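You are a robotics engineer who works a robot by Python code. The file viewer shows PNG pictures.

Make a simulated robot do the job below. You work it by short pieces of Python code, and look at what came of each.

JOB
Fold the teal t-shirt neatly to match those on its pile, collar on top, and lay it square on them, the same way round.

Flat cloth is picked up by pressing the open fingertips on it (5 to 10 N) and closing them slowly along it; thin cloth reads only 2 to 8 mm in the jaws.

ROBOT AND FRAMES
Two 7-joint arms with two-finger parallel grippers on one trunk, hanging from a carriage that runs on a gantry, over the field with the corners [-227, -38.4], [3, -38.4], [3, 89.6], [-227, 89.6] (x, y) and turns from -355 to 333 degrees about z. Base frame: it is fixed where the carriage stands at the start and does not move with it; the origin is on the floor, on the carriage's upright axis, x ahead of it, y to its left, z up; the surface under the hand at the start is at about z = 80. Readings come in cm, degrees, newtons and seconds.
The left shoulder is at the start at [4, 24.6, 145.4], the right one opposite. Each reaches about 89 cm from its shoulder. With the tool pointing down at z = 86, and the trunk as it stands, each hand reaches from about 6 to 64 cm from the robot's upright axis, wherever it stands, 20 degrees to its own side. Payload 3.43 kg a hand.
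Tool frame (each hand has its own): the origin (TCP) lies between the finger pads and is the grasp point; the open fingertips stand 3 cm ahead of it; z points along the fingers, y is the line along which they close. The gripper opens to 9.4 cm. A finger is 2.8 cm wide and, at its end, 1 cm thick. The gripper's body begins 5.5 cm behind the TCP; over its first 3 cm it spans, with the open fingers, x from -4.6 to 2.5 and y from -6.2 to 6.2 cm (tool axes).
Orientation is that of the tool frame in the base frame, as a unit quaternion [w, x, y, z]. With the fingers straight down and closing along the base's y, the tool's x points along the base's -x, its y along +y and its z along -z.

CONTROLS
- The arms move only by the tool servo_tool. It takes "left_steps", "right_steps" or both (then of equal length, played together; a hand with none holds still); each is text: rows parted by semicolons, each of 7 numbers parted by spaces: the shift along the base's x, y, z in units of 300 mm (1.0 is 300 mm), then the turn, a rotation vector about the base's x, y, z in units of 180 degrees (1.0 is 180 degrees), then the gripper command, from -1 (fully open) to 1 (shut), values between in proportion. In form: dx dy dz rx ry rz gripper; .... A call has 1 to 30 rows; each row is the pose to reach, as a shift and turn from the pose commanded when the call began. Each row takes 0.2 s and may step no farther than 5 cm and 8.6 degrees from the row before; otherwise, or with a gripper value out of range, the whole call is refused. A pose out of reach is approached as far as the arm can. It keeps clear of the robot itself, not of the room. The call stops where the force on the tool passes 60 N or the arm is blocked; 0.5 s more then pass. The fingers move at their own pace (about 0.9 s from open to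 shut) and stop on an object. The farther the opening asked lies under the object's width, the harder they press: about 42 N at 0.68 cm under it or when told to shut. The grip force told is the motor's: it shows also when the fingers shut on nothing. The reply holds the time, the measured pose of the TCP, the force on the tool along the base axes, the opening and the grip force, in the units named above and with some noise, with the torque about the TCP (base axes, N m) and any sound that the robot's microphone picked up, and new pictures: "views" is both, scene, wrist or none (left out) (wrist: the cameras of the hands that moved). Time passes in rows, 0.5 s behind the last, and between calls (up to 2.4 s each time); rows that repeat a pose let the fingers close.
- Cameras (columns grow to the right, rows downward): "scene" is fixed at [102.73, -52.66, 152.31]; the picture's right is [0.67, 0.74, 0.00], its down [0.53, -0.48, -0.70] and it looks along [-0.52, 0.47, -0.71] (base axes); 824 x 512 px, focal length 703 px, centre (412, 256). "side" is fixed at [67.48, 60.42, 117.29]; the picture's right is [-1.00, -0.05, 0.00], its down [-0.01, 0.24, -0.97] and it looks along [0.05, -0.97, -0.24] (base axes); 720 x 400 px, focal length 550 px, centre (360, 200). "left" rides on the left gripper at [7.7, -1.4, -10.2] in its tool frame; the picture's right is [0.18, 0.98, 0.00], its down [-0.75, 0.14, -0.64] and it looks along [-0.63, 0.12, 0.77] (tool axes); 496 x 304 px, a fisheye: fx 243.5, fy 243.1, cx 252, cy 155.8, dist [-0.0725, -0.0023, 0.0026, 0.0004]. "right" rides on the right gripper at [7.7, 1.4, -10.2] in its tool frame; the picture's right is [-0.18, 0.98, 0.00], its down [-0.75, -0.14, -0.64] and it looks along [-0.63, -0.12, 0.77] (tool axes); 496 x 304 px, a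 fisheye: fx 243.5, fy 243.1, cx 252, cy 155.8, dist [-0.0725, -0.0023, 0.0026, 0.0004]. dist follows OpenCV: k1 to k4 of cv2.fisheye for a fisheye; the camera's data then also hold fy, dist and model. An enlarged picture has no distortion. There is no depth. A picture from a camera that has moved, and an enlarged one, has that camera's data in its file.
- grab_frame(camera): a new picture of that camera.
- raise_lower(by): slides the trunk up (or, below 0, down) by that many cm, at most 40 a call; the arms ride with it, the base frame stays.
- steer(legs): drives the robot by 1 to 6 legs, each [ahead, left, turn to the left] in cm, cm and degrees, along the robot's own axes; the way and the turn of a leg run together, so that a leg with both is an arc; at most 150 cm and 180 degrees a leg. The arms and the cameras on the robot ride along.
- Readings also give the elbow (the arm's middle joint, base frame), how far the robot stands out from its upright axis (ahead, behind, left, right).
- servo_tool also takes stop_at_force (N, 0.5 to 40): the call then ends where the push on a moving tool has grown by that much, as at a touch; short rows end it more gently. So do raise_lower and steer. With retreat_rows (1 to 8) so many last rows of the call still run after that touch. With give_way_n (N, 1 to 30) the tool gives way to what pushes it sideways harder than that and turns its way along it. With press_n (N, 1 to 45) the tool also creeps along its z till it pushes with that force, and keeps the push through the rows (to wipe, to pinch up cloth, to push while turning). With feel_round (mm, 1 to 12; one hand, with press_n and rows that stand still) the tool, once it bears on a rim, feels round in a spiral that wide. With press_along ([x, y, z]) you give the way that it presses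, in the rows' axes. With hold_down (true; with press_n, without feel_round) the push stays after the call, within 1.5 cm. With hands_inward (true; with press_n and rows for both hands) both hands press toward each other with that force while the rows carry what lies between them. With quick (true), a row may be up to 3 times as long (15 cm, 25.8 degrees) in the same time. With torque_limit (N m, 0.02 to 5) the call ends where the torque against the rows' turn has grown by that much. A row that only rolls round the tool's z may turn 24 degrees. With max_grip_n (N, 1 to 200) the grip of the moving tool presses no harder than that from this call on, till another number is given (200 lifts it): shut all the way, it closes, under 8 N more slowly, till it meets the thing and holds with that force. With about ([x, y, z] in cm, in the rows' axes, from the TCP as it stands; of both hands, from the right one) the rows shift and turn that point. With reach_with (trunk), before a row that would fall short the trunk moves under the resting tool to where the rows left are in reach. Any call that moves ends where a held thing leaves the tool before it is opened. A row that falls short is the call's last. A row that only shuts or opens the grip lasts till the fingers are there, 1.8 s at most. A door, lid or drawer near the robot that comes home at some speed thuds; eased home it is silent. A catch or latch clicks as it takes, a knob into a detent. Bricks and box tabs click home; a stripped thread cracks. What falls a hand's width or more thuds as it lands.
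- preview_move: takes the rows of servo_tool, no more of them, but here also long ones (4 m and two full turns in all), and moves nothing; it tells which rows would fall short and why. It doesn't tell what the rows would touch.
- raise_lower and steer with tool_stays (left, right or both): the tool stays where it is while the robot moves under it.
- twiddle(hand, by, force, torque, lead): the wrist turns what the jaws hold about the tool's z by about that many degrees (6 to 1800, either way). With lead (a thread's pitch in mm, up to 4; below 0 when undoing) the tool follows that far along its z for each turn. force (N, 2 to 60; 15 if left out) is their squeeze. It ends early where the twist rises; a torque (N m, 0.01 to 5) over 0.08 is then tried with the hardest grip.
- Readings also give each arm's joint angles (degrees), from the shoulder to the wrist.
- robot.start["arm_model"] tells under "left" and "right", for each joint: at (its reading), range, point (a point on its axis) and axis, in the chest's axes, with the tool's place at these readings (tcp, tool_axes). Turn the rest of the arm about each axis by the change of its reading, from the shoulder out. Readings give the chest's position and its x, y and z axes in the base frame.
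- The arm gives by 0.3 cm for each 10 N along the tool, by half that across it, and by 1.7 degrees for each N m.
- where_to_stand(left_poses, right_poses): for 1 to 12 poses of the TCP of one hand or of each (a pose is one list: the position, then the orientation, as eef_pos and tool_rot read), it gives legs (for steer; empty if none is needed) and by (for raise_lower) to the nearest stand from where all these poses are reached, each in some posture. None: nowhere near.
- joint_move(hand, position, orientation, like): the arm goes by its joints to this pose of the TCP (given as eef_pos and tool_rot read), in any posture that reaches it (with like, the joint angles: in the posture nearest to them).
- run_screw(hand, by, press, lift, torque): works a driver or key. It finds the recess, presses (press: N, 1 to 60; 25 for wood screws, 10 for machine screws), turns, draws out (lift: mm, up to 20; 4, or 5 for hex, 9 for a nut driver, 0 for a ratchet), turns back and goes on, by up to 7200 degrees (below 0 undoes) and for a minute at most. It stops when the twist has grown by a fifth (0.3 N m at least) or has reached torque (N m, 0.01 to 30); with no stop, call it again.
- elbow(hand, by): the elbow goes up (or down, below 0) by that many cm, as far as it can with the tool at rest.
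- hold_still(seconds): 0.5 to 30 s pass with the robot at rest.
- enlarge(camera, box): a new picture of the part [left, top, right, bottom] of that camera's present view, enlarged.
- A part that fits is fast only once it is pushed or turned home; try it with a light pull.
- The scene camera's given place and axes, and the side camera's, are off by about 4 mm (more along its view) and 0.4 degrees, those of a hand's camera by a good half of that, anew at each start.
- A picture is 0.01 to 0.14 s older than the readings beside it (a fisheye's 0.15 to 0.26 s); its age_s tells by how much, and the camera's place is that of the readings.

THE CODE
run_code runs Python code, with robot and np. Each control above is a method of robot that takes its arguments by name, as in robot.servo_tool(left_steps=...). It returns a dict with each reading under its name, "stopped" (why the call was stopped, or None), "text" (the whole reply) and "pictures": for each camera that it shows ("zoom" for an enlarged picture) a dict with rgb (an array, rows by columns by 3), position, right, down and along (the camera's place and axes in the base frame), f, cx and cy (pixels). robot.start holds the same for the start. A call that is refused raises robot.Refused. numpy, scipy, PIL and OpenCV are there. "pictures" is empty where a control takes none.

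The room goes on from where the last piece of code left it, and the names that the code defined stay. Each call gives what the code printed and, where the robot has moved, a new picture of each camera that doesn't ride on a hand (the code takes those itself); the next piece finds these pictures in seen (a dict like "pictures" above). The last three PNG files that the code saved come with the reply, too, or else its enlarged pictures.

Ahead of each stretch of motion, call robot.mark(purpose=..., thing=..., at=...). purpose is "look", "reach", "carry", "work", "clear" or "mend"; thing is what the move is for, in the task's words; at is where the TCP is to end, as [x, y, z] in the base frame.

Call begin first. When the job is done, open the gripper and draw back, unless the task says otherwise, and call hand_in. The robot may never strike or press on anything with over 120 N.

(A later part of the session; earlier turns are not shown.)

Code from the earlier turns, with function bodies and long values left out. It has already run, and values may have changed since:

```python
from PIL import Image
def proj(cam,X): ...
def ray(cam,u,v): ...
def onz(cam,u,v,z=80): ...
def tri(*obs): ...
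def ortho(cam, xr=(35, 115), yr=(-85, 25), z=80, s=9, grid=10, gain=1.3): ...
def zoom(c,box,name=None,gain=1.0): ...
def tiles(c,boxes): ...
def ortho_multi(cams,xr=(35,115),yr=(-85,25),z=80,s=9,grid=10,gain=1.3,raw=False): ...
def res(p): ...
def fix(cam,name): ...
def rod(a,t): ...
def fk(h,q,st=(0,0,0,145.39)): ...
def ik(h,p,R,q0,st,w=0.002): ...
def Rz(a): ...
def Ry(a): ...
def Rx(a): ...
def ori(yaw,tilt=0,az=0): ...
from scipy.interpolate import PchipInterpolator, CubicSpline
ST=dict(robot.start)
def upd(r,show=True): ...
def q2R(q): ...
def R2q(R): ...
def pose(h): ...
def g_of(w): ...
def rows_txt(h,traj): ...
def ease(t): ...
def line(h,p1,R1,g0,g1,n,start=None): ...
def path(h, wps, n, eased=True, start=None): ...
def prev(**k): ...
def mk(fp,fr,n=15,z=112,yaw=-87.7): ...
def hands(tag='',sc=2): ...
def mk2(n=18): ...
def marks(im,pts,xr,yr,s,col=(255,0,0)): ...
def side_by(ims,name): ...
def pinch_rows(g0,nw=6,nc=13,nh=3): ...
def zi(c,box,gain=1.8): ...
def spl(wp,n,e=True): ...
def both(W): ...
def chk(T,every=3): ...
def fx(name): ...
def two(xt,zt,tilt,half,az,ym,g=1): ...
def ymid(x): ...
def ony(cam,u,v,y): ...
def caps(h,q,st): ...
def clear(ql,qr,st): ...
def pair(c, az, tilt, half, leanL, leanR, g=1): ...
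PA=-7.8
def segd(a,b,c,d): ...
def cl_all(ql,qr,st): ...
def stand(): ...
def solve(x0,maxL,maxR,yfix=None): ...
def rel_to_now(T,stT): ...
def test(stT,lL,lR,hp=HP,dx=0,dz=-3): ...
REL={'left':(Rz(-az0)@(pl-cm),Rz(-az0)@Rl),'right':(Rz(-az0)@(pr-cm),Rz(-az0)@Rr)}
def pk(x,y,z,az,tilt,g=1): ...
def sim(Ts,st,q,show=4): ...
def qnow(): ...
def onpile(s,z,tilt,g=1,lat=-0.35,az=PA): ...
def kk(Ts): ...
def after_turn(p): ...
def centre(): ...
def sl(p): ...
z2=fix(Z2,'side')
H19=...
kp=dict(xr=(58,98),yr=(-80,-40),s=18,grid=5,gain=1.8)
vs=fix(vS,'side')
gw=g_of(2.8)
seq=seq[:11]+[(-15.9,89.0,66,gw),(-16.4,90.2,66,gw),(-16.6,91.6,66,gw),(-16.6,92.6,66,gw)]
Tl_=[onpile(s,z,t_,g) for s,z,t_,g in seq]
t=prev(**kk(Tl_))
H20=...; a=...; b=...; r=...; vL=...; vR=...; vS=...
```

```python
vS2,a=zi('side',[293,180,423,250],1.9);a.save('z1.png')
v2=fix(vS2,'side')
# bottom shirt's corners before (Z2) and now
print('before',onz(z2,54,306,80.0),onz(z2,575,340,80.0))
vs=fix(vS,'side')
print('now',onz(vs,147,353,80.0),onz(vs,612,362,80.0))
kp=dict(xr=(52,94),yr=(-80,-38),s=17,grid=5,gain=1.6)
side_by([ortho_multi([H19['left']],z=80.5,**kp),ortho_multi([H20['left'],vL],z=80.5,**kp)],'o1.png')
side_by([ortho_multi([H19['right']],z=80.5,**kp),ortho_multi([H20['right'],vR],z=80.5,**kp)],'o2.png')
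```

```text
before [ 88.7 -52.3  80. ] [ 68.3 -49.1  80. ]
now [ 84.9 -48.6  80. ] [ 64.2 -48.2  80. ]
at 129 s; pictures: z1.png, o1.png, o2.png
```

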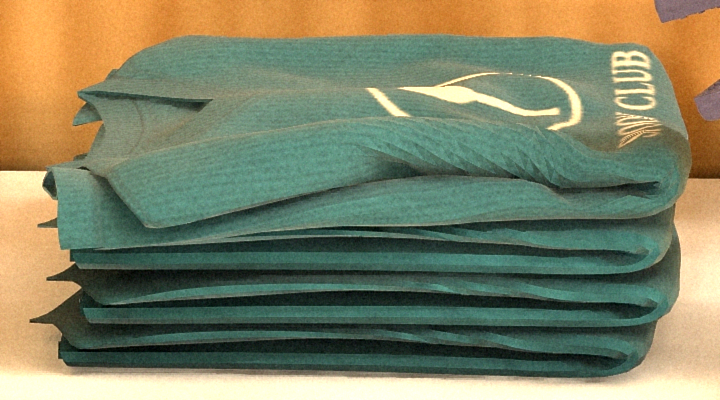

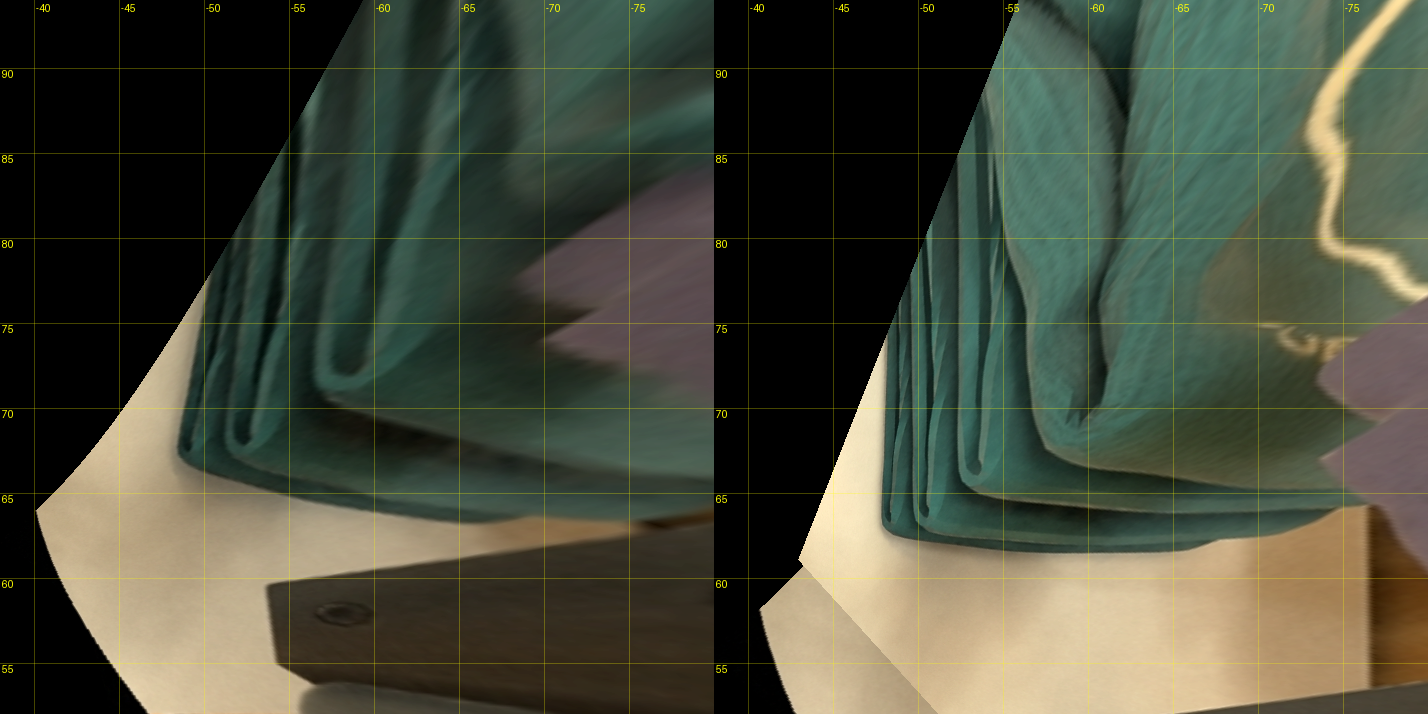

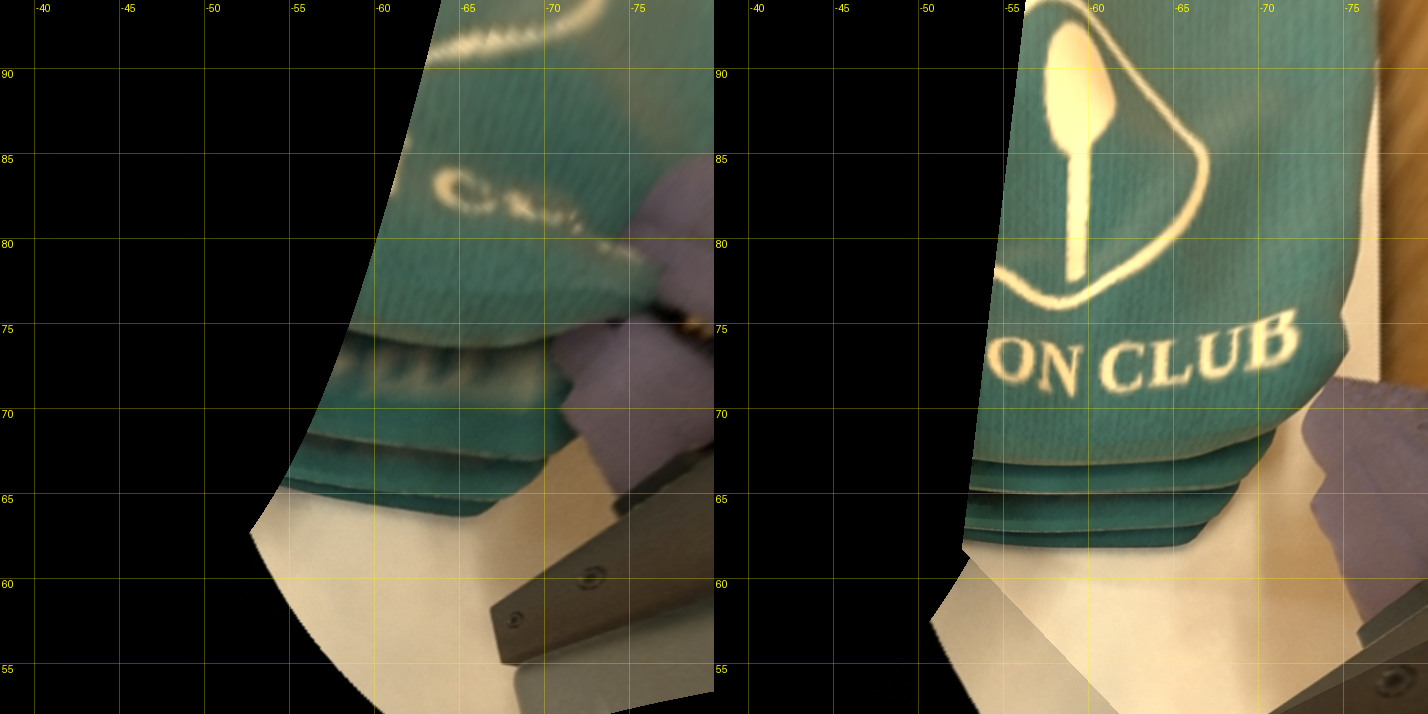

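```python
def hp(h,tip,az,tilt,g):
    R=Rz(az)@Ry(-tilt)@REL[h][1];return (np.array(tip,float)-3*R[:,2],R,g)
def lowest(p,R):
    pts=[[x,y,z] for x in(-4.6,2.5) for y in(-6.2,6.2) for z in(-5.5,-8.5)]+[[x,y,z] for x in(7,10.3) for y in(-3.2,3.2) for z in(-9.3,-12.7)]
    W=p+np.array(pts)@R.T;F=p+np.array([[x,y,3] for x in(-1,1) for y in(-1.05,1.05)])@R.T
    return W[W[:,2].argmin()],F[:,2].min(),F[:,0].max()
def tipnow(h):
    p,R=pose(h);return p+3*R[:,2]
def traj(wps,n):
    # wps rows: xl,yl,zl,xr,yr,zr,az,tilt,g
    w=np.array(wps,float);d=np.r_[0,np.cumsum(np.linalg.norm(np.diff(w[:,:3],axis=0),axis=1)+0.1*np.abs(np.diff(w[:,7]))+1e-3)]
    W=PchipInterpolator(d/d[-1],w)(ease(np.arange(1,n+1)/n))
    return [dict(left=hp('left',v[:3],v[6],v[7],float(np.clip(v[8],-1,1))),right=hp('right',v[3:6],v[6],v[7],float(np.clip(v[8],-1,1)))) for v in W]
print(tipnow('left'),tipnow('right'))
N1=traj([[*tipnow('left'),*tipnow('right'),PA,66,gw],[58.4,-49.5,89,57.8,-64.5,88.8,-5.5,57,0.8],[58.3,-49.9,84.3,58.3,-64.7,84.1,-3.5,50,1],[59.3,-50.0,82.3,59.6,-64.7,82.1,-3,48,1]],12)
N2=traj([[59.3,-50.0,82.3,59.6,-64.7,82.1,-3,48,1],[60.4,-50.0,82.2,60.7,-64.7,82.0,-3,48,1],[64.0,-50.7,82.2,62.4,-65.3,82.0,-9,48,1]],16)
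for T in N1[3::2]+N2[::5]: print([ (np.round(lowest(*T[h][:2])[0],1),round(lowest(*T[h][:2])[1],1),round(lowest(*T[h][:2])[2],1)) for h in('left','right')])
q=sim(N1+N2,stand(),qnow(),4);print(prev(**kk(N1+N2)))
```

```text
[ 61.  -49.4  92.6] [ 59.3 -64.5  92.4]
[(array([ 50.6, -42.5,  88.1]), np.float64(89.0), np.float64(59.7)), (array([ 47.8, -60.8,  88.9]), np.float64(89.0), np.float64(58.6))]
[(array([ 50. , -42.8,  86.6]), np.float64(86.9), np.float64(59.4)), (array([ 47.6, -61. ,  87.5]), np.float64(86.9), np.float64(58.5))]
[(array([ 49.8, -43.2,  84.7]), np.float64(84.4), np.float64(59.4)), (array([ 47.8, -61.3,  85.7]), np.float64(84.5), np.float64(58.8))]
[(array([ 49.9, -43.4,  83.1]), np.float64(82.4), np.float64(59.6)), (array([ 48.4, -61.5,  84.2]), np.float64(82.5), np.float64(59.4))]
[(array([ 50.6, -43.5,  82.1]), np.float64(81.2), np.float64(60.4)), (array([ 49.3, -61.5,  83.2]), np.float64(81.3), np.float64(60.4))]
[(array([ 50.8, -43.5,  82.1]), np.float64(81.2), np.float64(60.5)), (array([ 49.5, -61.5,  83.2]), np.float64(81.3), np.float64(60.5))]
[(array([ 52.3, -43.5,  82. ]), np.float64(81.1), np.float64(62.0)), (array([ 50.8, -61.5,  83.1]), np.float64(81.2), np.float64(61.8))]
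[(array([ 54.4, -43.4,  82. ]), np.float64(81.1), np.float64(63.9)), (array([ 52. , -61.3,  83.1]), np.float64(81.2), np.float64(62.9))]
[(array([ 56.1, -43.4,  82. ]), np.float64(81.1), np.float64(65.2)), (array([ 52.5, -61.1,  83.1]), np.float64(81.2), np.float64(63.3))]
4 [  70.3   35.9 -104.9  112.1    5.8  -54.6   10.1] [  1.4   0.5 -17.6 114.5  18.  -55.8  81.7] [np.float64(0.0), np.float64(0.0)] (5.5, 'body', 'cam') elbR [  5.6 -63.1  88.4]
8 [ 65.3  33.6 -99.6 107.2  -5.6 -52.9  19.6] [  2.3  -1.8 -13.1 109.2  10.5 -60.1  83.1] [np.float64(0.0), np.float64(0.0)] (5.3, 'body', 'cam') elbR [  6.4 -62.1  88.5]
12 [ 63.1  31.6 -98.3 101.5  -8.4 -49.2  22.3] [  4.9  -3.2 -11.2 102.4   7.4 -59.6  83.5] [np.float64(0.0), np.float64(0.0)] (5.1, 'body', 'cam') elbR [  8.  -61.7  88.8]
16 [ 63.3  31.4 -98.   99.9  -8.9 -47.8  22.4] [  6.4  -3.6 -11.1 100.4   7.3 -59.1  83.6] [np.float64(0.0), np.float64(0.0)] (5.1, 'body', 'cam') elbR [  8.9 -61.7  89. ]
20 [ 63.8  31.1 -97.4  97.4  -9.9 -44.9  22.2] [  8.1  -3.5 -11.9  98.4   9.  -58.7  83.7] [np.float64(0.0), np.float64(0.0)] (5.1, 'body', 'cam') elbR [  9.9 -61.9  89.2]
24 [ 64.8  30.8 -97.2  94.4 -10.8 -39.7  21.1] [  9.8  -2.6 -14.5  96.6  14.2 -58.4  83.9] [np.float64(0.0), np.float64(0.0)] (5.1, 'body', 'cam') elbR [ 10.7 -62.5  89.4]
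28 [ 65.5  30.6 -97.3  92.2 -11.4 -35.6  20. ] [ 10.7  -1.8 -16.8  95.8  18.9 -58.2  84.1] [np.float64(0.0), np.float64(0.0)] (5.2, 'body', 'cam') elbR [ 11.1 -62.9  89.5]
every row is in reach
at 129 s; pictures: scene, side
```

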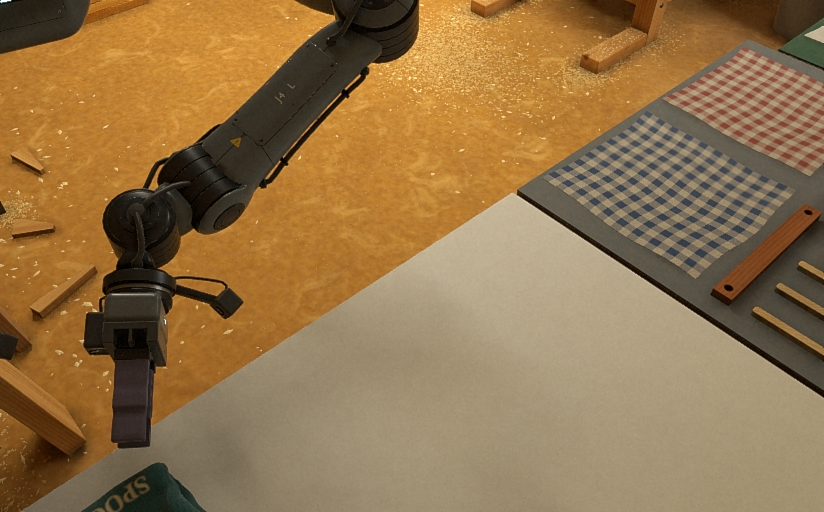

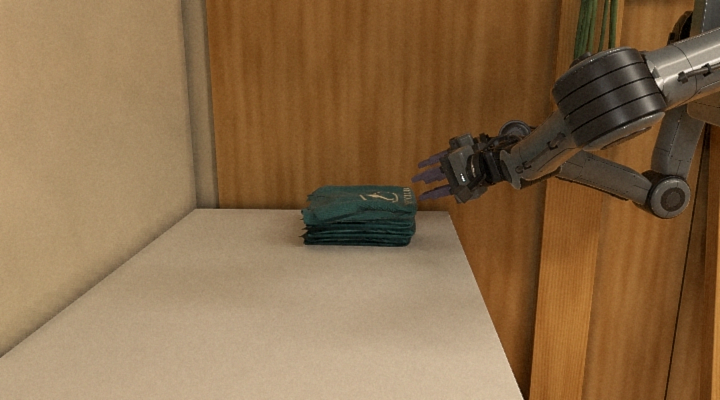

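```python
N1=traj([[*tipnow('left'),*tipnow('right'),PA,66,gw],[58.1,-49.5,89,57.6,-64.5,88.8,-5.5,57,0.85],[58.1,-49.9,84.3,58.1,-64.7,84.1,-3.5,50,1],[59.3,-50.0,82.3,59.6,-64.7,82.1,-3,48,1]],13)
t=prev(**kk(N1+N2));print(t)
if 'every row' in t:
    robot.mark(purpose='mend',thing='push the pile back to its place',at=[60.2,-65,84])
    r=upd(robot.servo_tool(**kk(N1+N2)));print(ST['right_elbow'])
    H21=hands()
    vS,a=zi('side',[280,180,420,255],1.8);a.save('z1.png')
    kp=dict(xr=(52,94),yr=(-80,-38),s=17,grid=5,gain=1.6)
    side_by([ortho_multi([H21['left'],zoom('left',[130,0,330,200])],z=80.5,**kp),ortho_multi([H21['right'],zoom('right',[130,0,330,200])],z=80.5,**kp)],'o1.png')
```

```text
every row is in reach
t 135.3 stopped: None
  left [62.17, -49.07, 83.98] [0.432, 0.735, 0.512, 0.101] F [-2.0, 3.5, -2.6] w 0.0 gf 32.4 q [65.0, 30.5, -96.3, 92.3, -12.2, -36.4, 20.3]
  right [60.22, -64.91, 84.06] [0.308, 0.698, 0.591, 0.263] F [-0.1, -1.4, -1.0] w 0.0 gf 31.8 q [10.7, -2.2, -16.0, 95.9, 17.6, -58.5, 84.5]
  base [3.32, -38.01, -12.3] chest [2.99, -38.0, 122.18]
   ["left joints allow a turn about the tool's z of: [230.0, -240.0]", "right joints allow a turn about the tool's z of: [20.0, -360.0]", 'stops so far: 2']
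[11.1, -62.7, 89.5]
at 135 s; pictures: scene, side, hands.png, z1.png, o1.png
```

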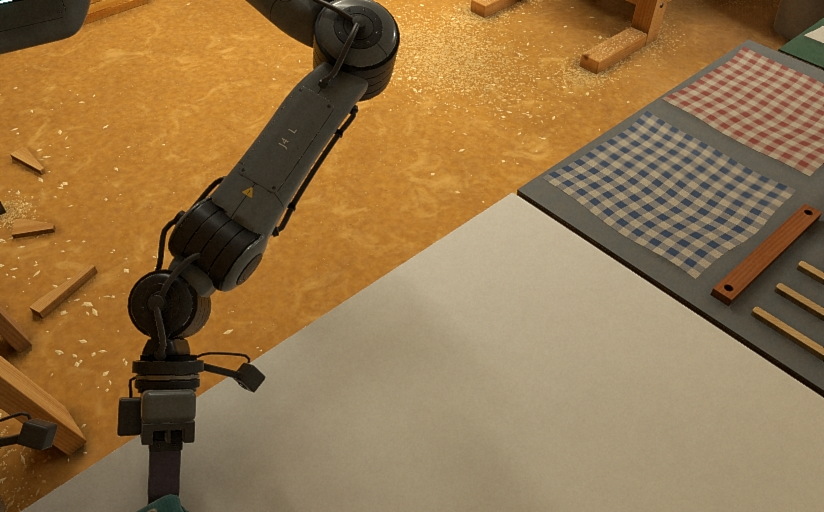

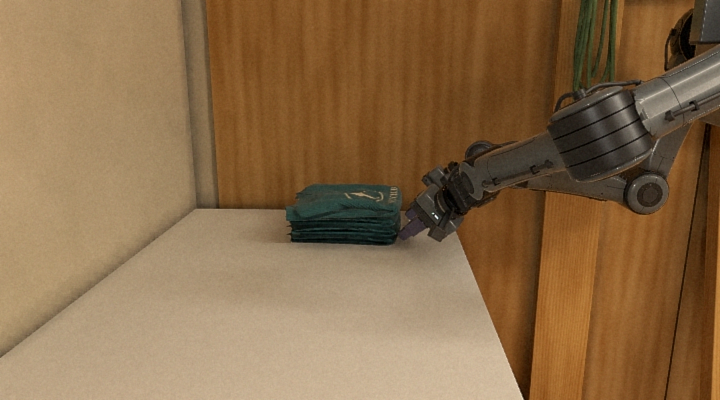

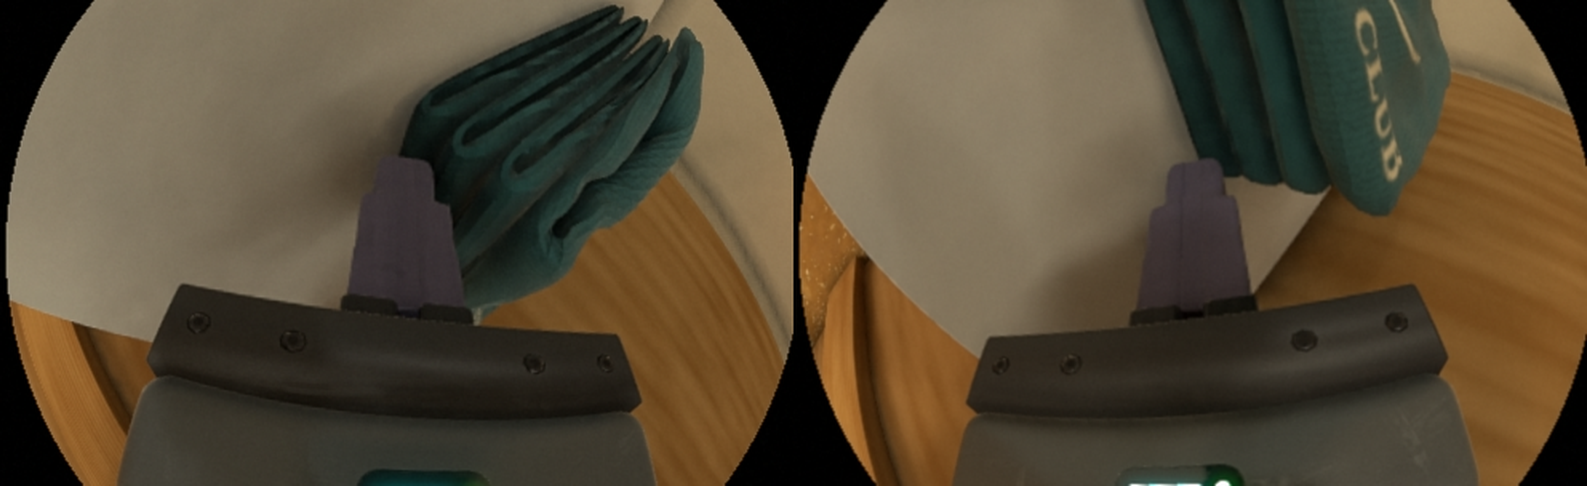

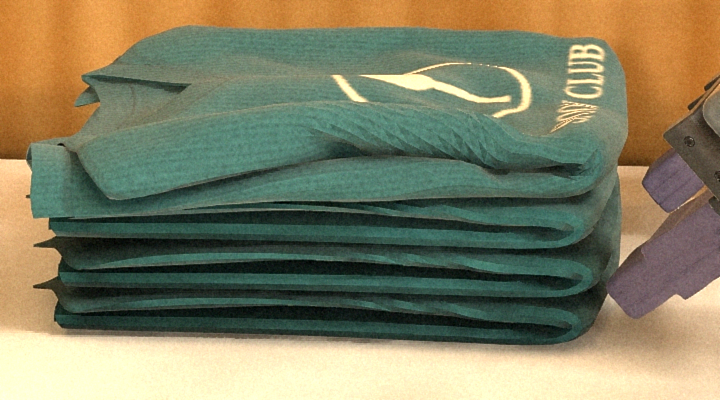

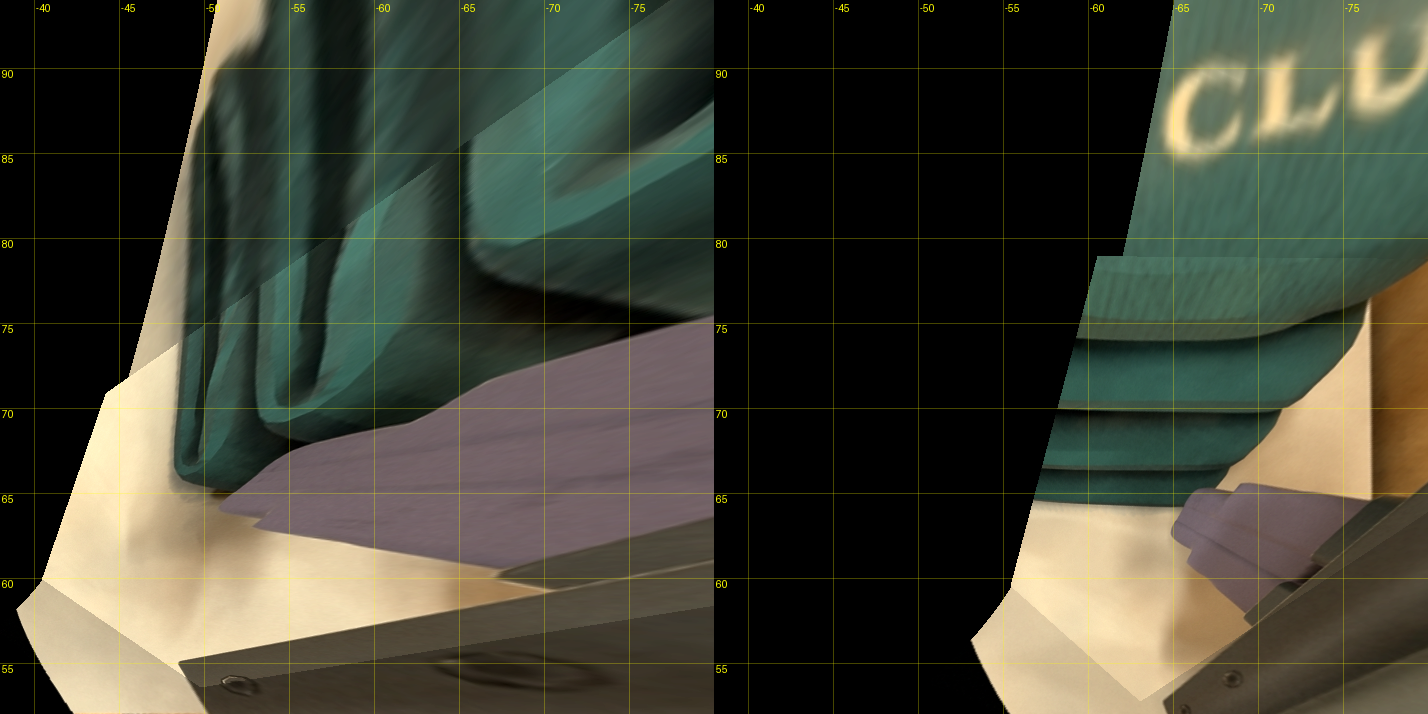

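```python
N3=traj([[*tipnow('left'),*tipnow('right'),-9,48,1],[61.3,-50.3,83.2,60.0,-65.0,83.0,-8,49,1],[60.6,-50.2,88,59.6,-65,87.8,-6.5,54,1],[64.5,-50.5,94,63.8,-65.2,93.8,-4.5,58,1],[73,-50.8,96,72.5,-65.3,95.8,-2,55,1]],18)
q=sim(N3,stand(),qnow(),2);t=prev(**kk(N3));print(t)
```

```text
2 [ 64.7  32.  -97.2  96.5 -10.4 -39.3  19.5] [  8.1  -0.9 -17.4  99.8  19.  -59.1  83.8] [np.float64(0.0), np.float64(0.0)] (5.2, 'body', 'cam') elbR [  9.5 -63.1  89.1]
4 [ 65.   33.  -97.5 100.4  -9.1 -43.1  19. ] [  6.4  -0.4 -17.2 103.4  18.4 -59.5  83.5] [np.float64(0.0), np.float64(0.0)] (5.2, 'body', 'cam') elbR [  8.5 -63.2  88.9]
6 [ 66.5  34.2 -97.5 104.8  -7.4 -47.6  17.6] [  5.7   0.  -17.  107.7  17.6 -59.8  83.1] [np.float64(0.0), np.float64(0.0)] (5.3, 'body', 'cam') elbR [  8.  -63.4  88.8]
8 [ 68.3  34.8 -96.1 107.4  -8.5 -50.6  17.8] [  6.9  -0.3 -16.3 110.1  16.2 -60.9  82.8] [np.float64(0.0), np.float64(0.0)] (5.3, 'body', 'cam') elbR [  8.8 -63.4  88.9]
10 [ 70.2  34.6 -93.2 106.4 -12.2 -50.7  19.2] [ 11.1  -1.9 -14.6 108.5  13.5 -61.8  82.9] [np.float64(0.0), np.float64(0.0)] (5.3, 'body', 'cam') elbR [ 11.4 -63.1  89.6]
12 [ 71.3  33.6 -90.6 103.1 -16.2 -48.9  21.2] [ 15.6  -3.8 -12.5 104.5  10.6 -62.4  83. ] [np.float64(0.0), np.float64(0.0)] (5.2, 'body', 'cam') elbR [ 14.  -62.6  90.5]
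14 [ 72.2  32.1 -88.2  98.4 -20.  -45.9  22.8] [ 20.6  -5.6 -10.7  99.    8.3 -62.8  83.1] [np.float64(0.0), np.float64(0.0)] (5.2, 'body', 'cam') elbR [ 16.9 -62.3  91.8]
16 [ 73.   30.4 -86.4  93.1 -23.1 -42.6  23.9] [ 25.4  -6.8  -9.2  93.    6.7 -62.9  83.1] [np.float64(0.0), np.float64(0.0)] (5.2, 'body', 'cam') elbR [ 19.4 -62.1  93.2]
18 [ 73.5  28.9 -85.3  88.8 -25.1 -39.8  24.5] [ 29.   -7.6  -8.2  88.2   5.8 -62.8  83.1] [np.float64(0.0), np.float64(0.0)] (5.1, 'body', 'cam') elbR [ 21.2 -62.1  94.4]
every row is in reach
at 135 s; pictures: scene, side
```

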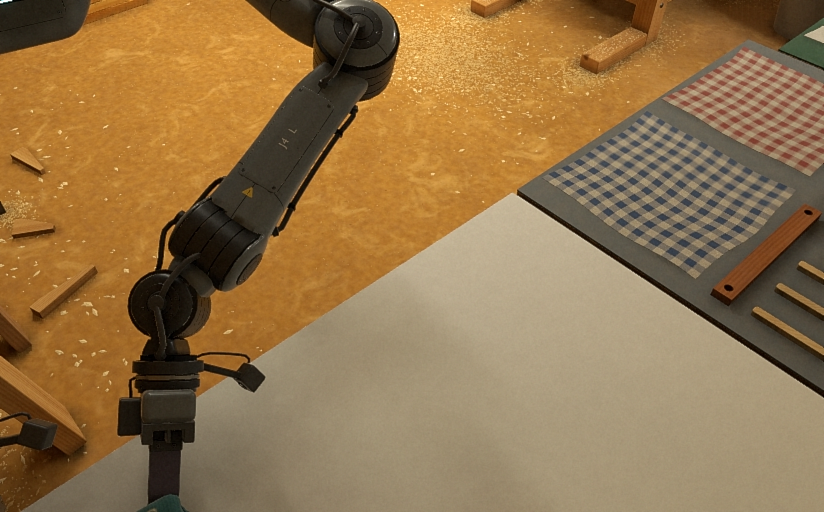

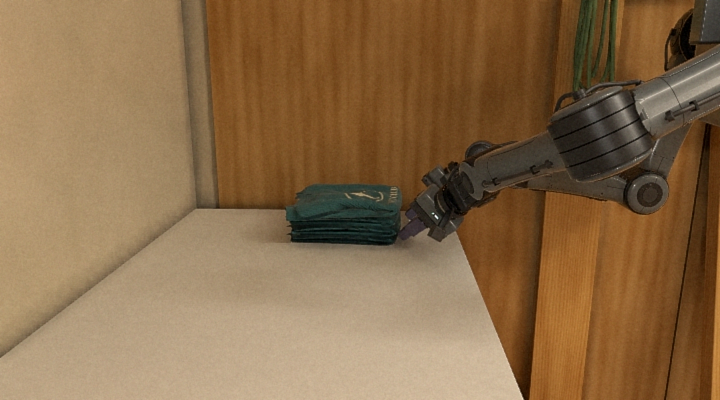

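```python
N3=traj([[*tipnow('left'),*tipnow('right'),-9,48,1],[61.3,-50.3,83.2,60.0,-65.0,83.0,-8,49,0.97],[60.6,-50.2,88,59.6,-65,87.8,-6.5,54,0.97],[65,-50.5,94.5,64.3,-65.2,94.3,-4.5,57,0.97],[77,-50.8,97,76.5,-65.3,96.8,-2,48,0.97]],20)
q=sim(N3,stand(),qnow(),10);t=prev(**kk(N3));print(t)
if 'every row' in t:
    robot.mark(purpose='reach',thing='folded teal t-shirt, its puffy edges',at=[74.3,-65.2,98.8])
    r=upd(robot.servo_tool(**kk(N3)));print(ST['right_elbow'])
    H22=hands()
    vL,a=zi('left',[40,0,280,200],1.7);vR,b=zi('right',[40,0,280,200],1.7)
    side_by([a.resize((750,750),Image.LANCZOS),b.resize((750,750),Image.LANCZOS)],'z2.png')
    kp=dict(xr=(58,96),yr=(-76,-40),s=20,grid=5,gain=1.7)
    side_by([ortho_multi([H22['left'],vL],z=87.3,**kp),ortho_multi([H22['right'],vR],z=87.3,**kp)],'o1.png')
```

```text
10 [ 70.4  34.4 -91.3 105.9 -16.  -49.9  21.5] [ 12.7  -2.1 -14.6 107.9  13.9 -63.6  82.6] [np.float64(0.0), np.float64(0.0)] (5.3, 'body', 'cam') elbR [ 12.3 -63.1  89.9]
20 [ 76.4  24.3 -80.6  76.  -36.1 -29.7  27.8] [ 40.5  -8.9  -7.4  74.4   7.3 -67.5  82.8] [np.float64(0.0), np.float64(0.0)] (5.1, 'body', 'cam') elbR [ 26.3 -62.5  98.8]
every row is in reach
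t 139.8 stopped: None
  left [75.09, -49.5, 98.87] [0.426, 0.707, 0.55, 0.126] F [-0.3, 1.7, -1.6] w 0.0 gf 33.2 q [76.4, 24.1, -80.6, 75.8, -36.2, -29.6, 27.6]
  right [74.23, -65.25, 98.81] [0.301, 0.66, 0.629, 0.278] F [-0.1, -0.9, -0.4] w 0.0 gf 31.2 q [40.2, -9.0, -7.9, 74.6, 9.1, -67.0, 81.4]
  base [3.32, -38.01, -12.3] chest [3.0, -38.0, 122.24]
   ["left joints allow a turn about the tool's z of: [250.0, -250.0]", "right joints allow a turn about the tool's z of: [50.0, -360.0]", 'stops so far: 2']
[26.19, -62.4, 98.7]
at 140 s; pictures: scene, side, hands.png, z2.png, o1.png
```

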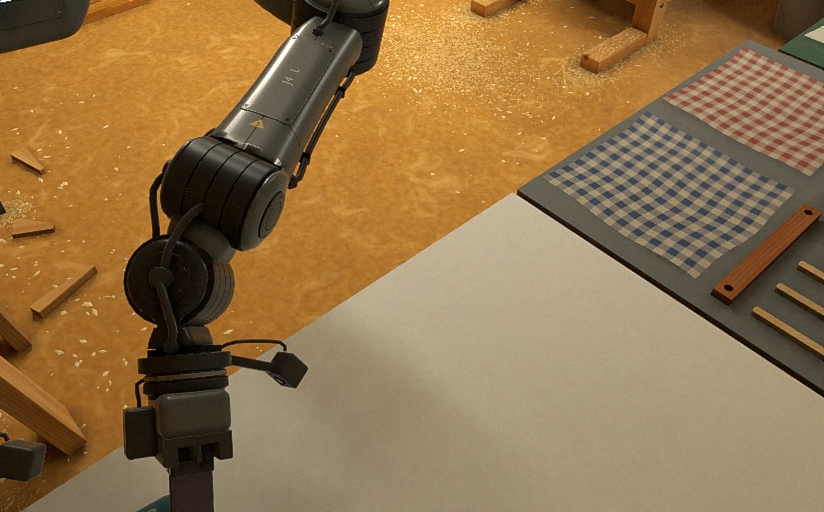

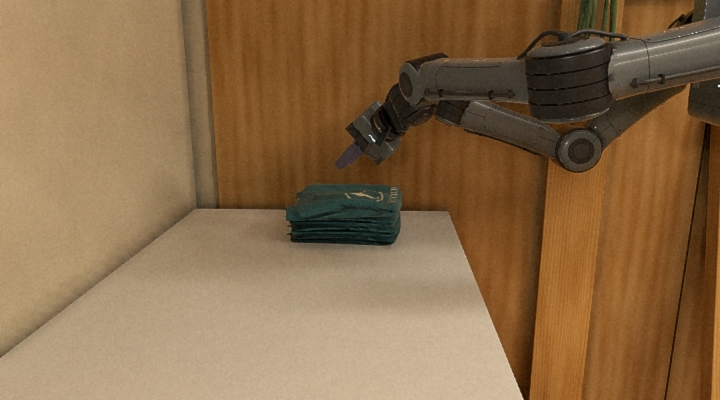

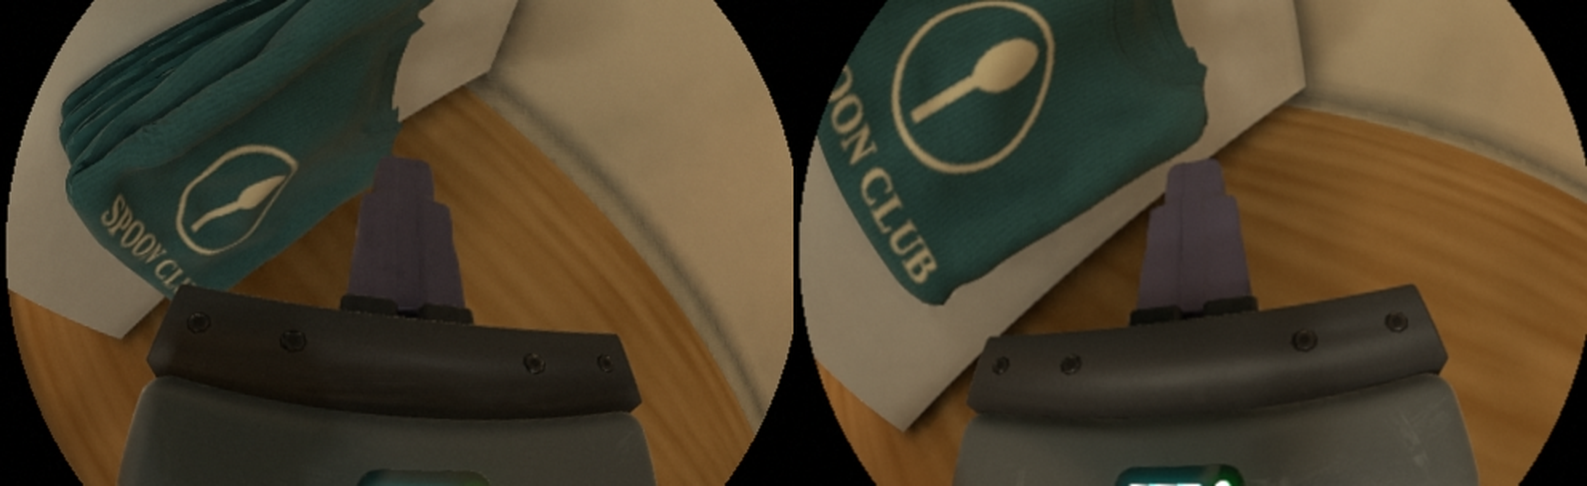

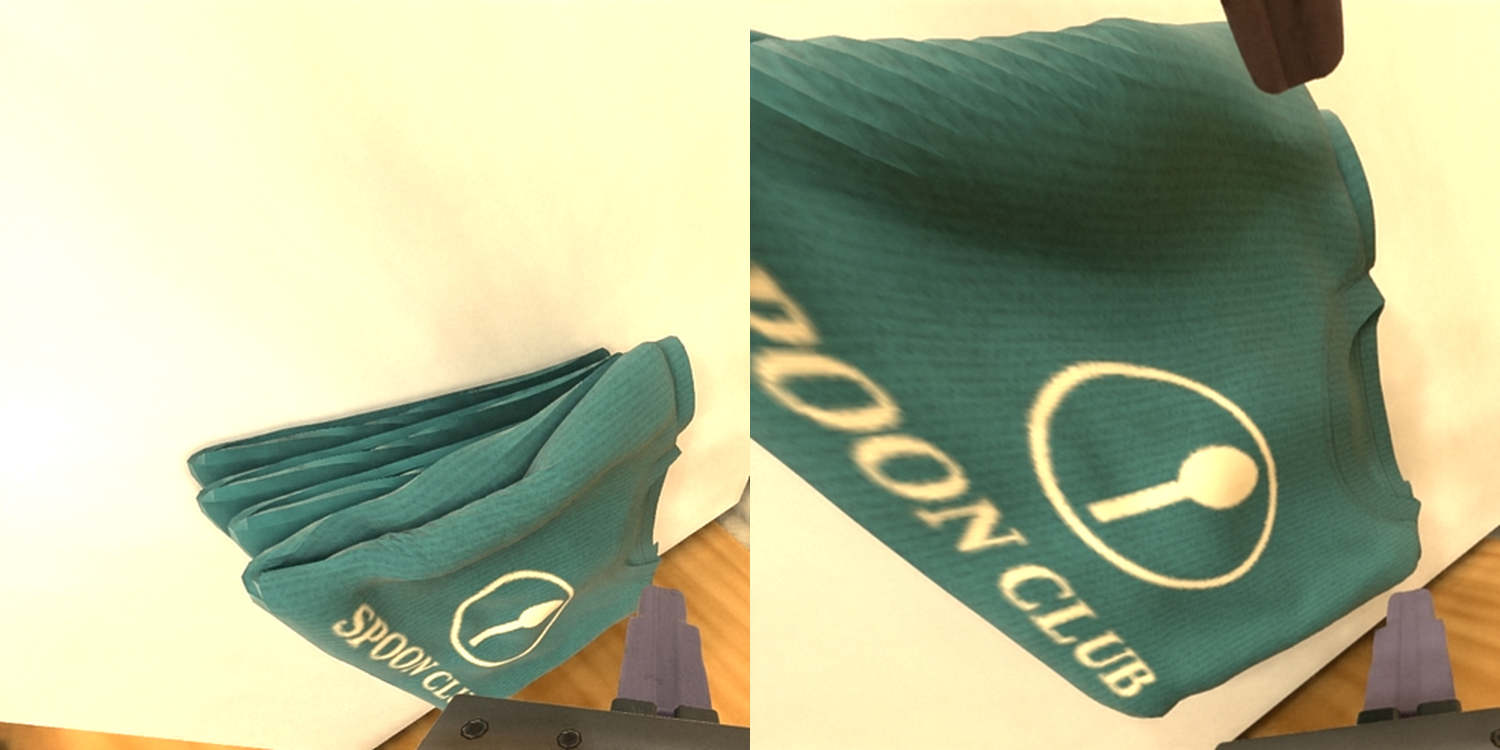

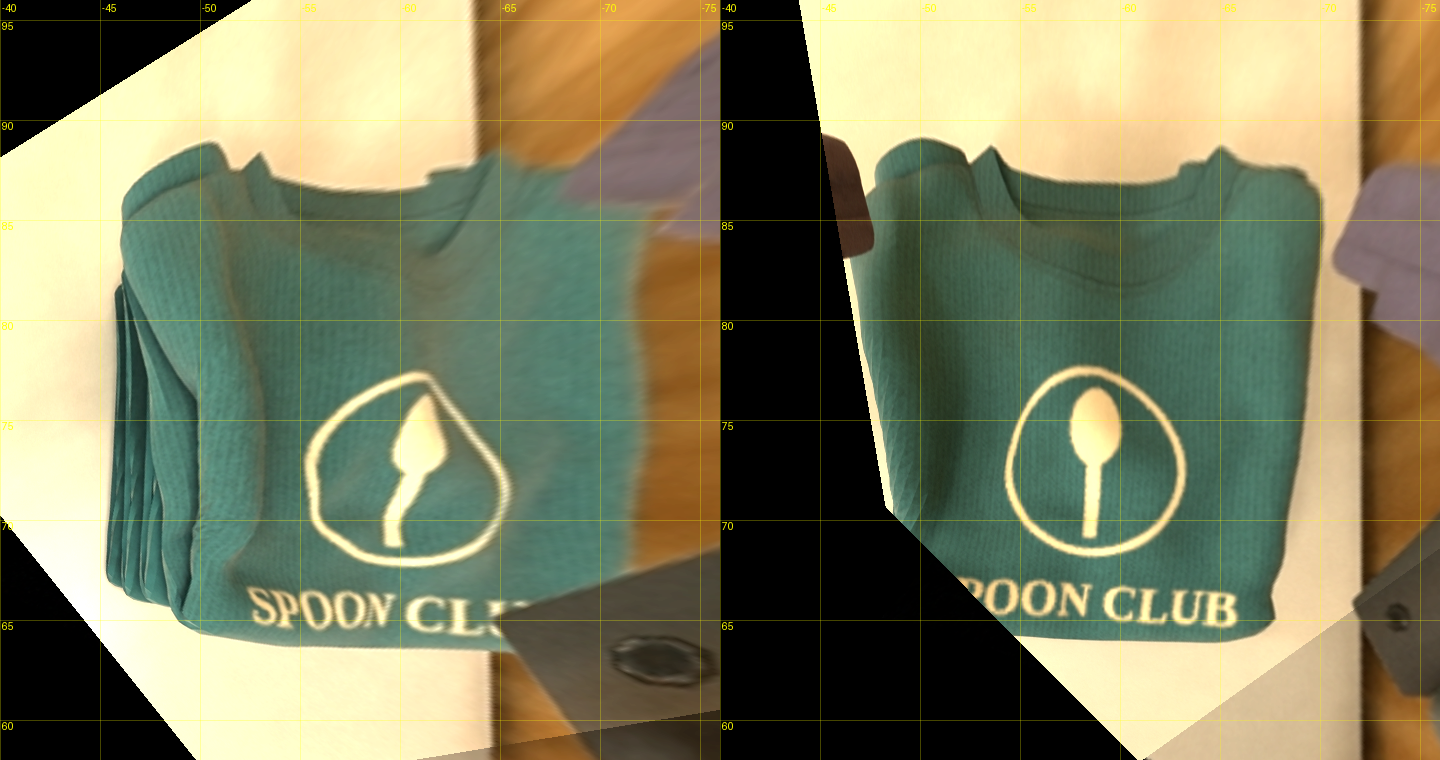

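```python
def ob(cam,x,y,z=87.3): return (cam,*proj(cam,[x,y,z]))
np.set_printoptions(precision=1)
for nm,l,r_ in[('collarA',(88.4,-53.1),(88.7,-53.6)),('bowl top',(76.3,-61.4),(76.6,-58.8)),('handle',(68.7,-59.6),(69.2,-58.5)),('hemA',(88.9,-50.7),(89.1,-50.1)),('collarB',(88.6,-65),(88.7,-65)),('N',(65.5,-58.8),(66,-57.9))]:
    print(nm,tri(ob(H22['left'],*l),ob(H22['right'],*r_))[0])
vS,a=zi('side',[280,178,410,250],1.8);a.save('z1.png');vs=fix(vS,'side')
print(H22['left']['position'],H22['right']['position'])
a=zi('left',[100,-40,300,120],1.7)[1] if False else None
```

```text
collarA [ 89.  -53.5  86.9]
bowl top [ 75.7 -58.6  89. ]
handle [ 69.  -58.4  88.1]
hemA [ 88.4 -50.3  87.8]
collarB [ 88.6 -65.   87.3]
N [ 65.9 -57.8  88. ]
[ 70.2 -38.  101.7] [ 68.  -57.1 106.5]
at 140 s; pictures: z1.png
```

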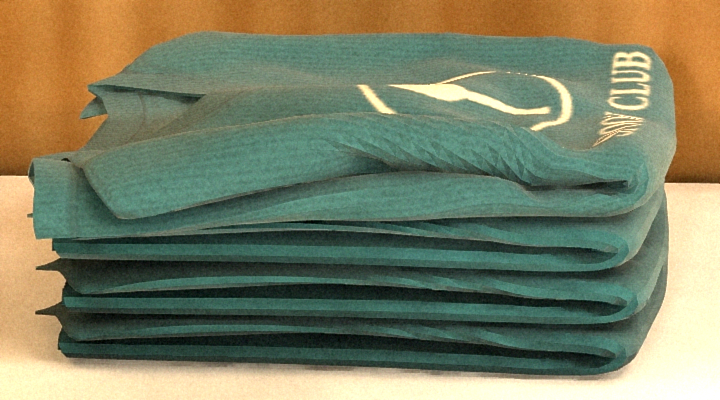

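```python
for nm,uv,y in[('A crest',(400,115),-50.5),('A crest2',(480,122),-50.5),('A crest3',(250,122),-50.5),('A crest4',(140,143),-50),('B crest',(200,33),-67.5),('B2',(330,36),-67),('B3',(520,36),-66.5),('B4',(630,45),-66),('pile top edge',(330,222),-48.8),('pile top edge',(150,238),-49),('hem tube top',(40,160),-50),('hem tube bottom',(38,238),-48.5),('shoulder A',(120,219),-47.5)]:
    print(nm,ony(vs,*uv,y))
# silhouette rays from the left camera over the A crest, crossed with the side camera's
for xx,yy in[(75,-53.1),(80,-52.2),(70,-52.9),(84,-51)]:
    c=H22['left']['position'];d=np.array([xx,yy,87.3])-c
    print([np.round(c+d*(y-c[1])/d[1],1) for y in(-50,-51)])
print('shoulder A',tri(ob(H22['left'],84.3,-46.1),(vs,120,219)))
print('shoulder B',tri(ob(H22['right'],87.0,-69.6),(vs,170,40)))
```

```text
A crest [ 75.  -50.5  89.6]
A crest2 [ 71.9 -50.5  89.4]
A crest3 [ 80.6 -50.5  89.3]
A crest4 [ 84.7 -50.   88.6]
B crest [ 84.7 -67.5  89. ]
B2 [ 79. -67.  89.]
B3 [ 70.9 -66.5  89.2]
B4 [ 66.2 -66.   88.9]
pile top edge [ 77.5 -48.8  85.9]
pile top edge [ 84.3 -49.   85.2]
hem tube top [ 88.6 -50.   87.9]
hem tube bottom [ 88.5 -48.5  85.3]
shoulder A [ 85.2 -47.5  86.3]
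[array([ 74. , -50. ,  90.2]), array([ 74.3, -51. ,  89.3])]
[array([ 78.5, -50. ,  89.5]), array([ 79.2, -51. ,  88.5])]
[array([ 70. , -50. ,  90.1]), array([ 70. , -51. ,  89.1])]
[array([ 82.9, -50. ,  88.4]), array([ 84. , -51. ,  87.3])]
shoulder A (array([ 85. , -46.5,  86.6]), [array([0.1, 0. ]), array([0.1, 0.3])])
shoulder B (array([ 86.2, -69. ,  88.2]), [array([ 0.7, -0.1]), array([1.3, 1.5])])
at 140 s; pictures: none, as the robot has not moved
```

```python
def at(xl,yl,zl,xr,yr,zr,tilt=47,az=-2,g=0.97): return dict(left=hp('left',[xl,yl,zl],az,tilt,g),right=hp('right',[xr,yr,zr],az,tilt,g))
xp=77.5
D1=[at(xp,-51.0,z+.2,xp,-65.8,z) for z in(96.2,94.8,93.2,91.8,91.0)]
print([ (np.round(lowest(*at(xp,-51.0,87.7,xp,-65.8,87.5)[h][:2])[0],1),round(lowest(*at(xp,-51.0,87.7,xp,-65.8,87.5)[h][:2])[1],1)) for h in('left','right')])
robot.mark(purpose='work',thing='pat the folded teal t-shirt flat',at=[75.3,-65.8,89.7])
r=upd(robot.servo_tool(**kk(D1)),False);print(r['stopped'])
zs=[90.5,90,89.5,89,88.6,88.3,88,87.8,87.6,87.45]
D2=[at(xp,-51.0,z+.2,xp,-65.8,z) for z in zs]+[at(xp,-51.0,z+.2,xp,-65.8,z) for z in(88.3,89.8,91.5,93)]
r=upd(robot.servo_tool(**kk(D2),stop_at_force=7,retreat_rows=4))
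vS,a=zi('side',[280,178,410,250],1.8);a.save('z1.png');vs=fix(vS,'side')
```

```text
[(array([ 68.7, -44.7,  87.6]), np.float64(86.6)), (array([ 67.2, -62.8,  88.8]), np.float64(86.7))]
None
t 145.8 stopped: None
  left [75.55, -49.65, 95.09] [0.423, 0.706, 0.555, 0.12] F [-0.9, 2.3, -3.5] w 0.0 gf 32.9 q [74.5, 22.8, -83.3, 72.0, -31.8, -27.4, 26.0]
  right [75.28, -65.73, 95.07] [0.289, 0.662, 0.636, 0.271] F [-0.8, -0.9, -0.6] w 0.0 gf 31.6 q [40.9, -9.3, -5.8, 68.0, 6.7, -62.9, 81.8]
  base [3.32, -38.01, -12.3] chest [3.01, -38.01, 122.17]
   ["left joints allow a turn about the tool's z of: [250.0, -240.0]", "right joints allow a turn about the tool's z of: [50.0, -360.0]", 'stops so far: 2']
at 146 s; pictures: scene, side, z1.png
```

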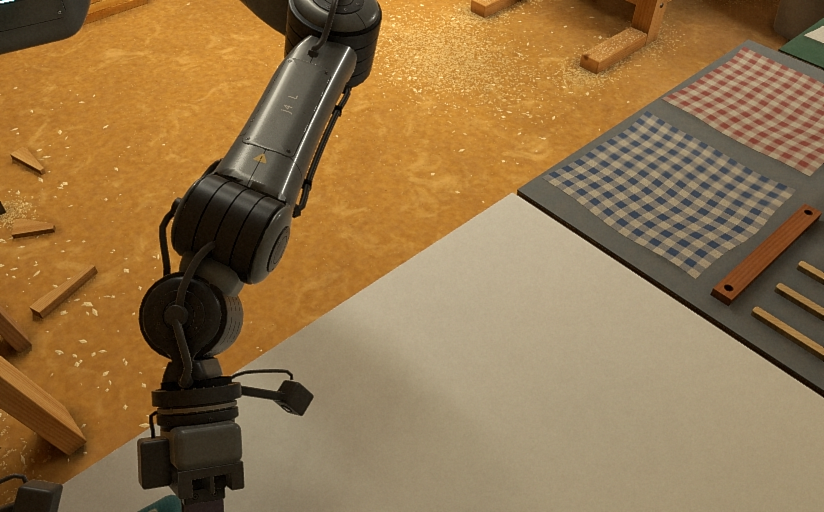

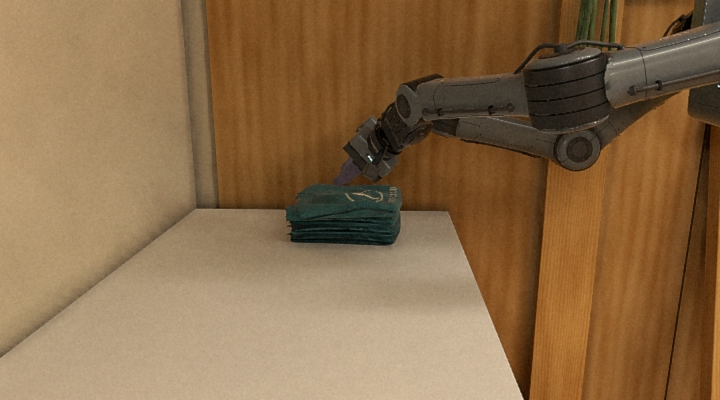

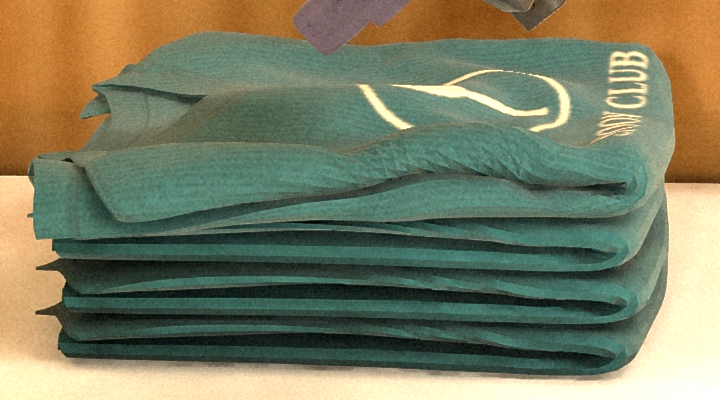

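```python
def hop(Tgt,n=6):
    tl=line('left',Tgt['left'][0],Tgt['left'][1],0.97,0.97,n);tr=line('right',Tgt['right'][0],Tgt['right'][1],0.97,0.97,n)
    Ts=[dict(left=a,right=b) for a,b in zip(tl,tr)];t=prev(**kk(Ts))
    assert 'every row' in t,t
    r=upd(robot.servo_tool(**kk(Ts)),False);assert not r['stopped'],r['stopped']
def pat(xl,yl,xr,yr,zlow,left=True,zl=93.2):
    f=lambda z: at(xl,yl,(z+.2) if left else zl,xr,yr,z)
    hop(f(91.3))
    zs=list(np.linspace(90.7,zlow+.6,6))+[zlow+.35,zlow+.15,zlow]
    Ts=[f(z) for z in zs+[zlow+.9,zlow+2.4,91.3,92.3]]
    t=prev(**kk(Ts));assert 'every row' in t,t
    k=kk(Ts)
    if not left: k.pop('left_steps')
    r=upd(robot.servo_tool(**k,stop_at_force=7,retreat_rows=4),False);print(r['stopped'],r['right_eef_pos'],ST['right_elbow'])
robot.mark(purpose='work',thing='pat the folded teal t-shirt flat',at=[69.3,-65.3,89.6])
pat(72.6,-51.0,71.5,-65.4,87.55)
robot.mark(purpose='work',thing='pat the folded teal t-shirt flat',at=[75.3,-58.8,89.9])
pat(78,-43.5,77.5,-58.8,87.9,left=False)
vS,a=zi('side',[280,178,410,250],1.8);a.save('z1.png');vs=fix(vS,'side')
H23=hands()
vL,a=zi('left',[60,0,300,200],1.7);vR,b=zi('right',[60,0,300,220],1.7)
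side_by([ortho_multi([H23['left'],vL],z=87.3,**kp),ortho_multi([H23['right'],vR],z=87.3,**kp)],'o1.png')
```

```text
None [69.26, -65.32, 94.32] [21.6, -62.0, 94.7]
None [75.31, -58.69, 94.31] [26.4, -60.4, 99.0]
at 157 s; pictures: scene, side, z1.png, hands.png, o1.png
```

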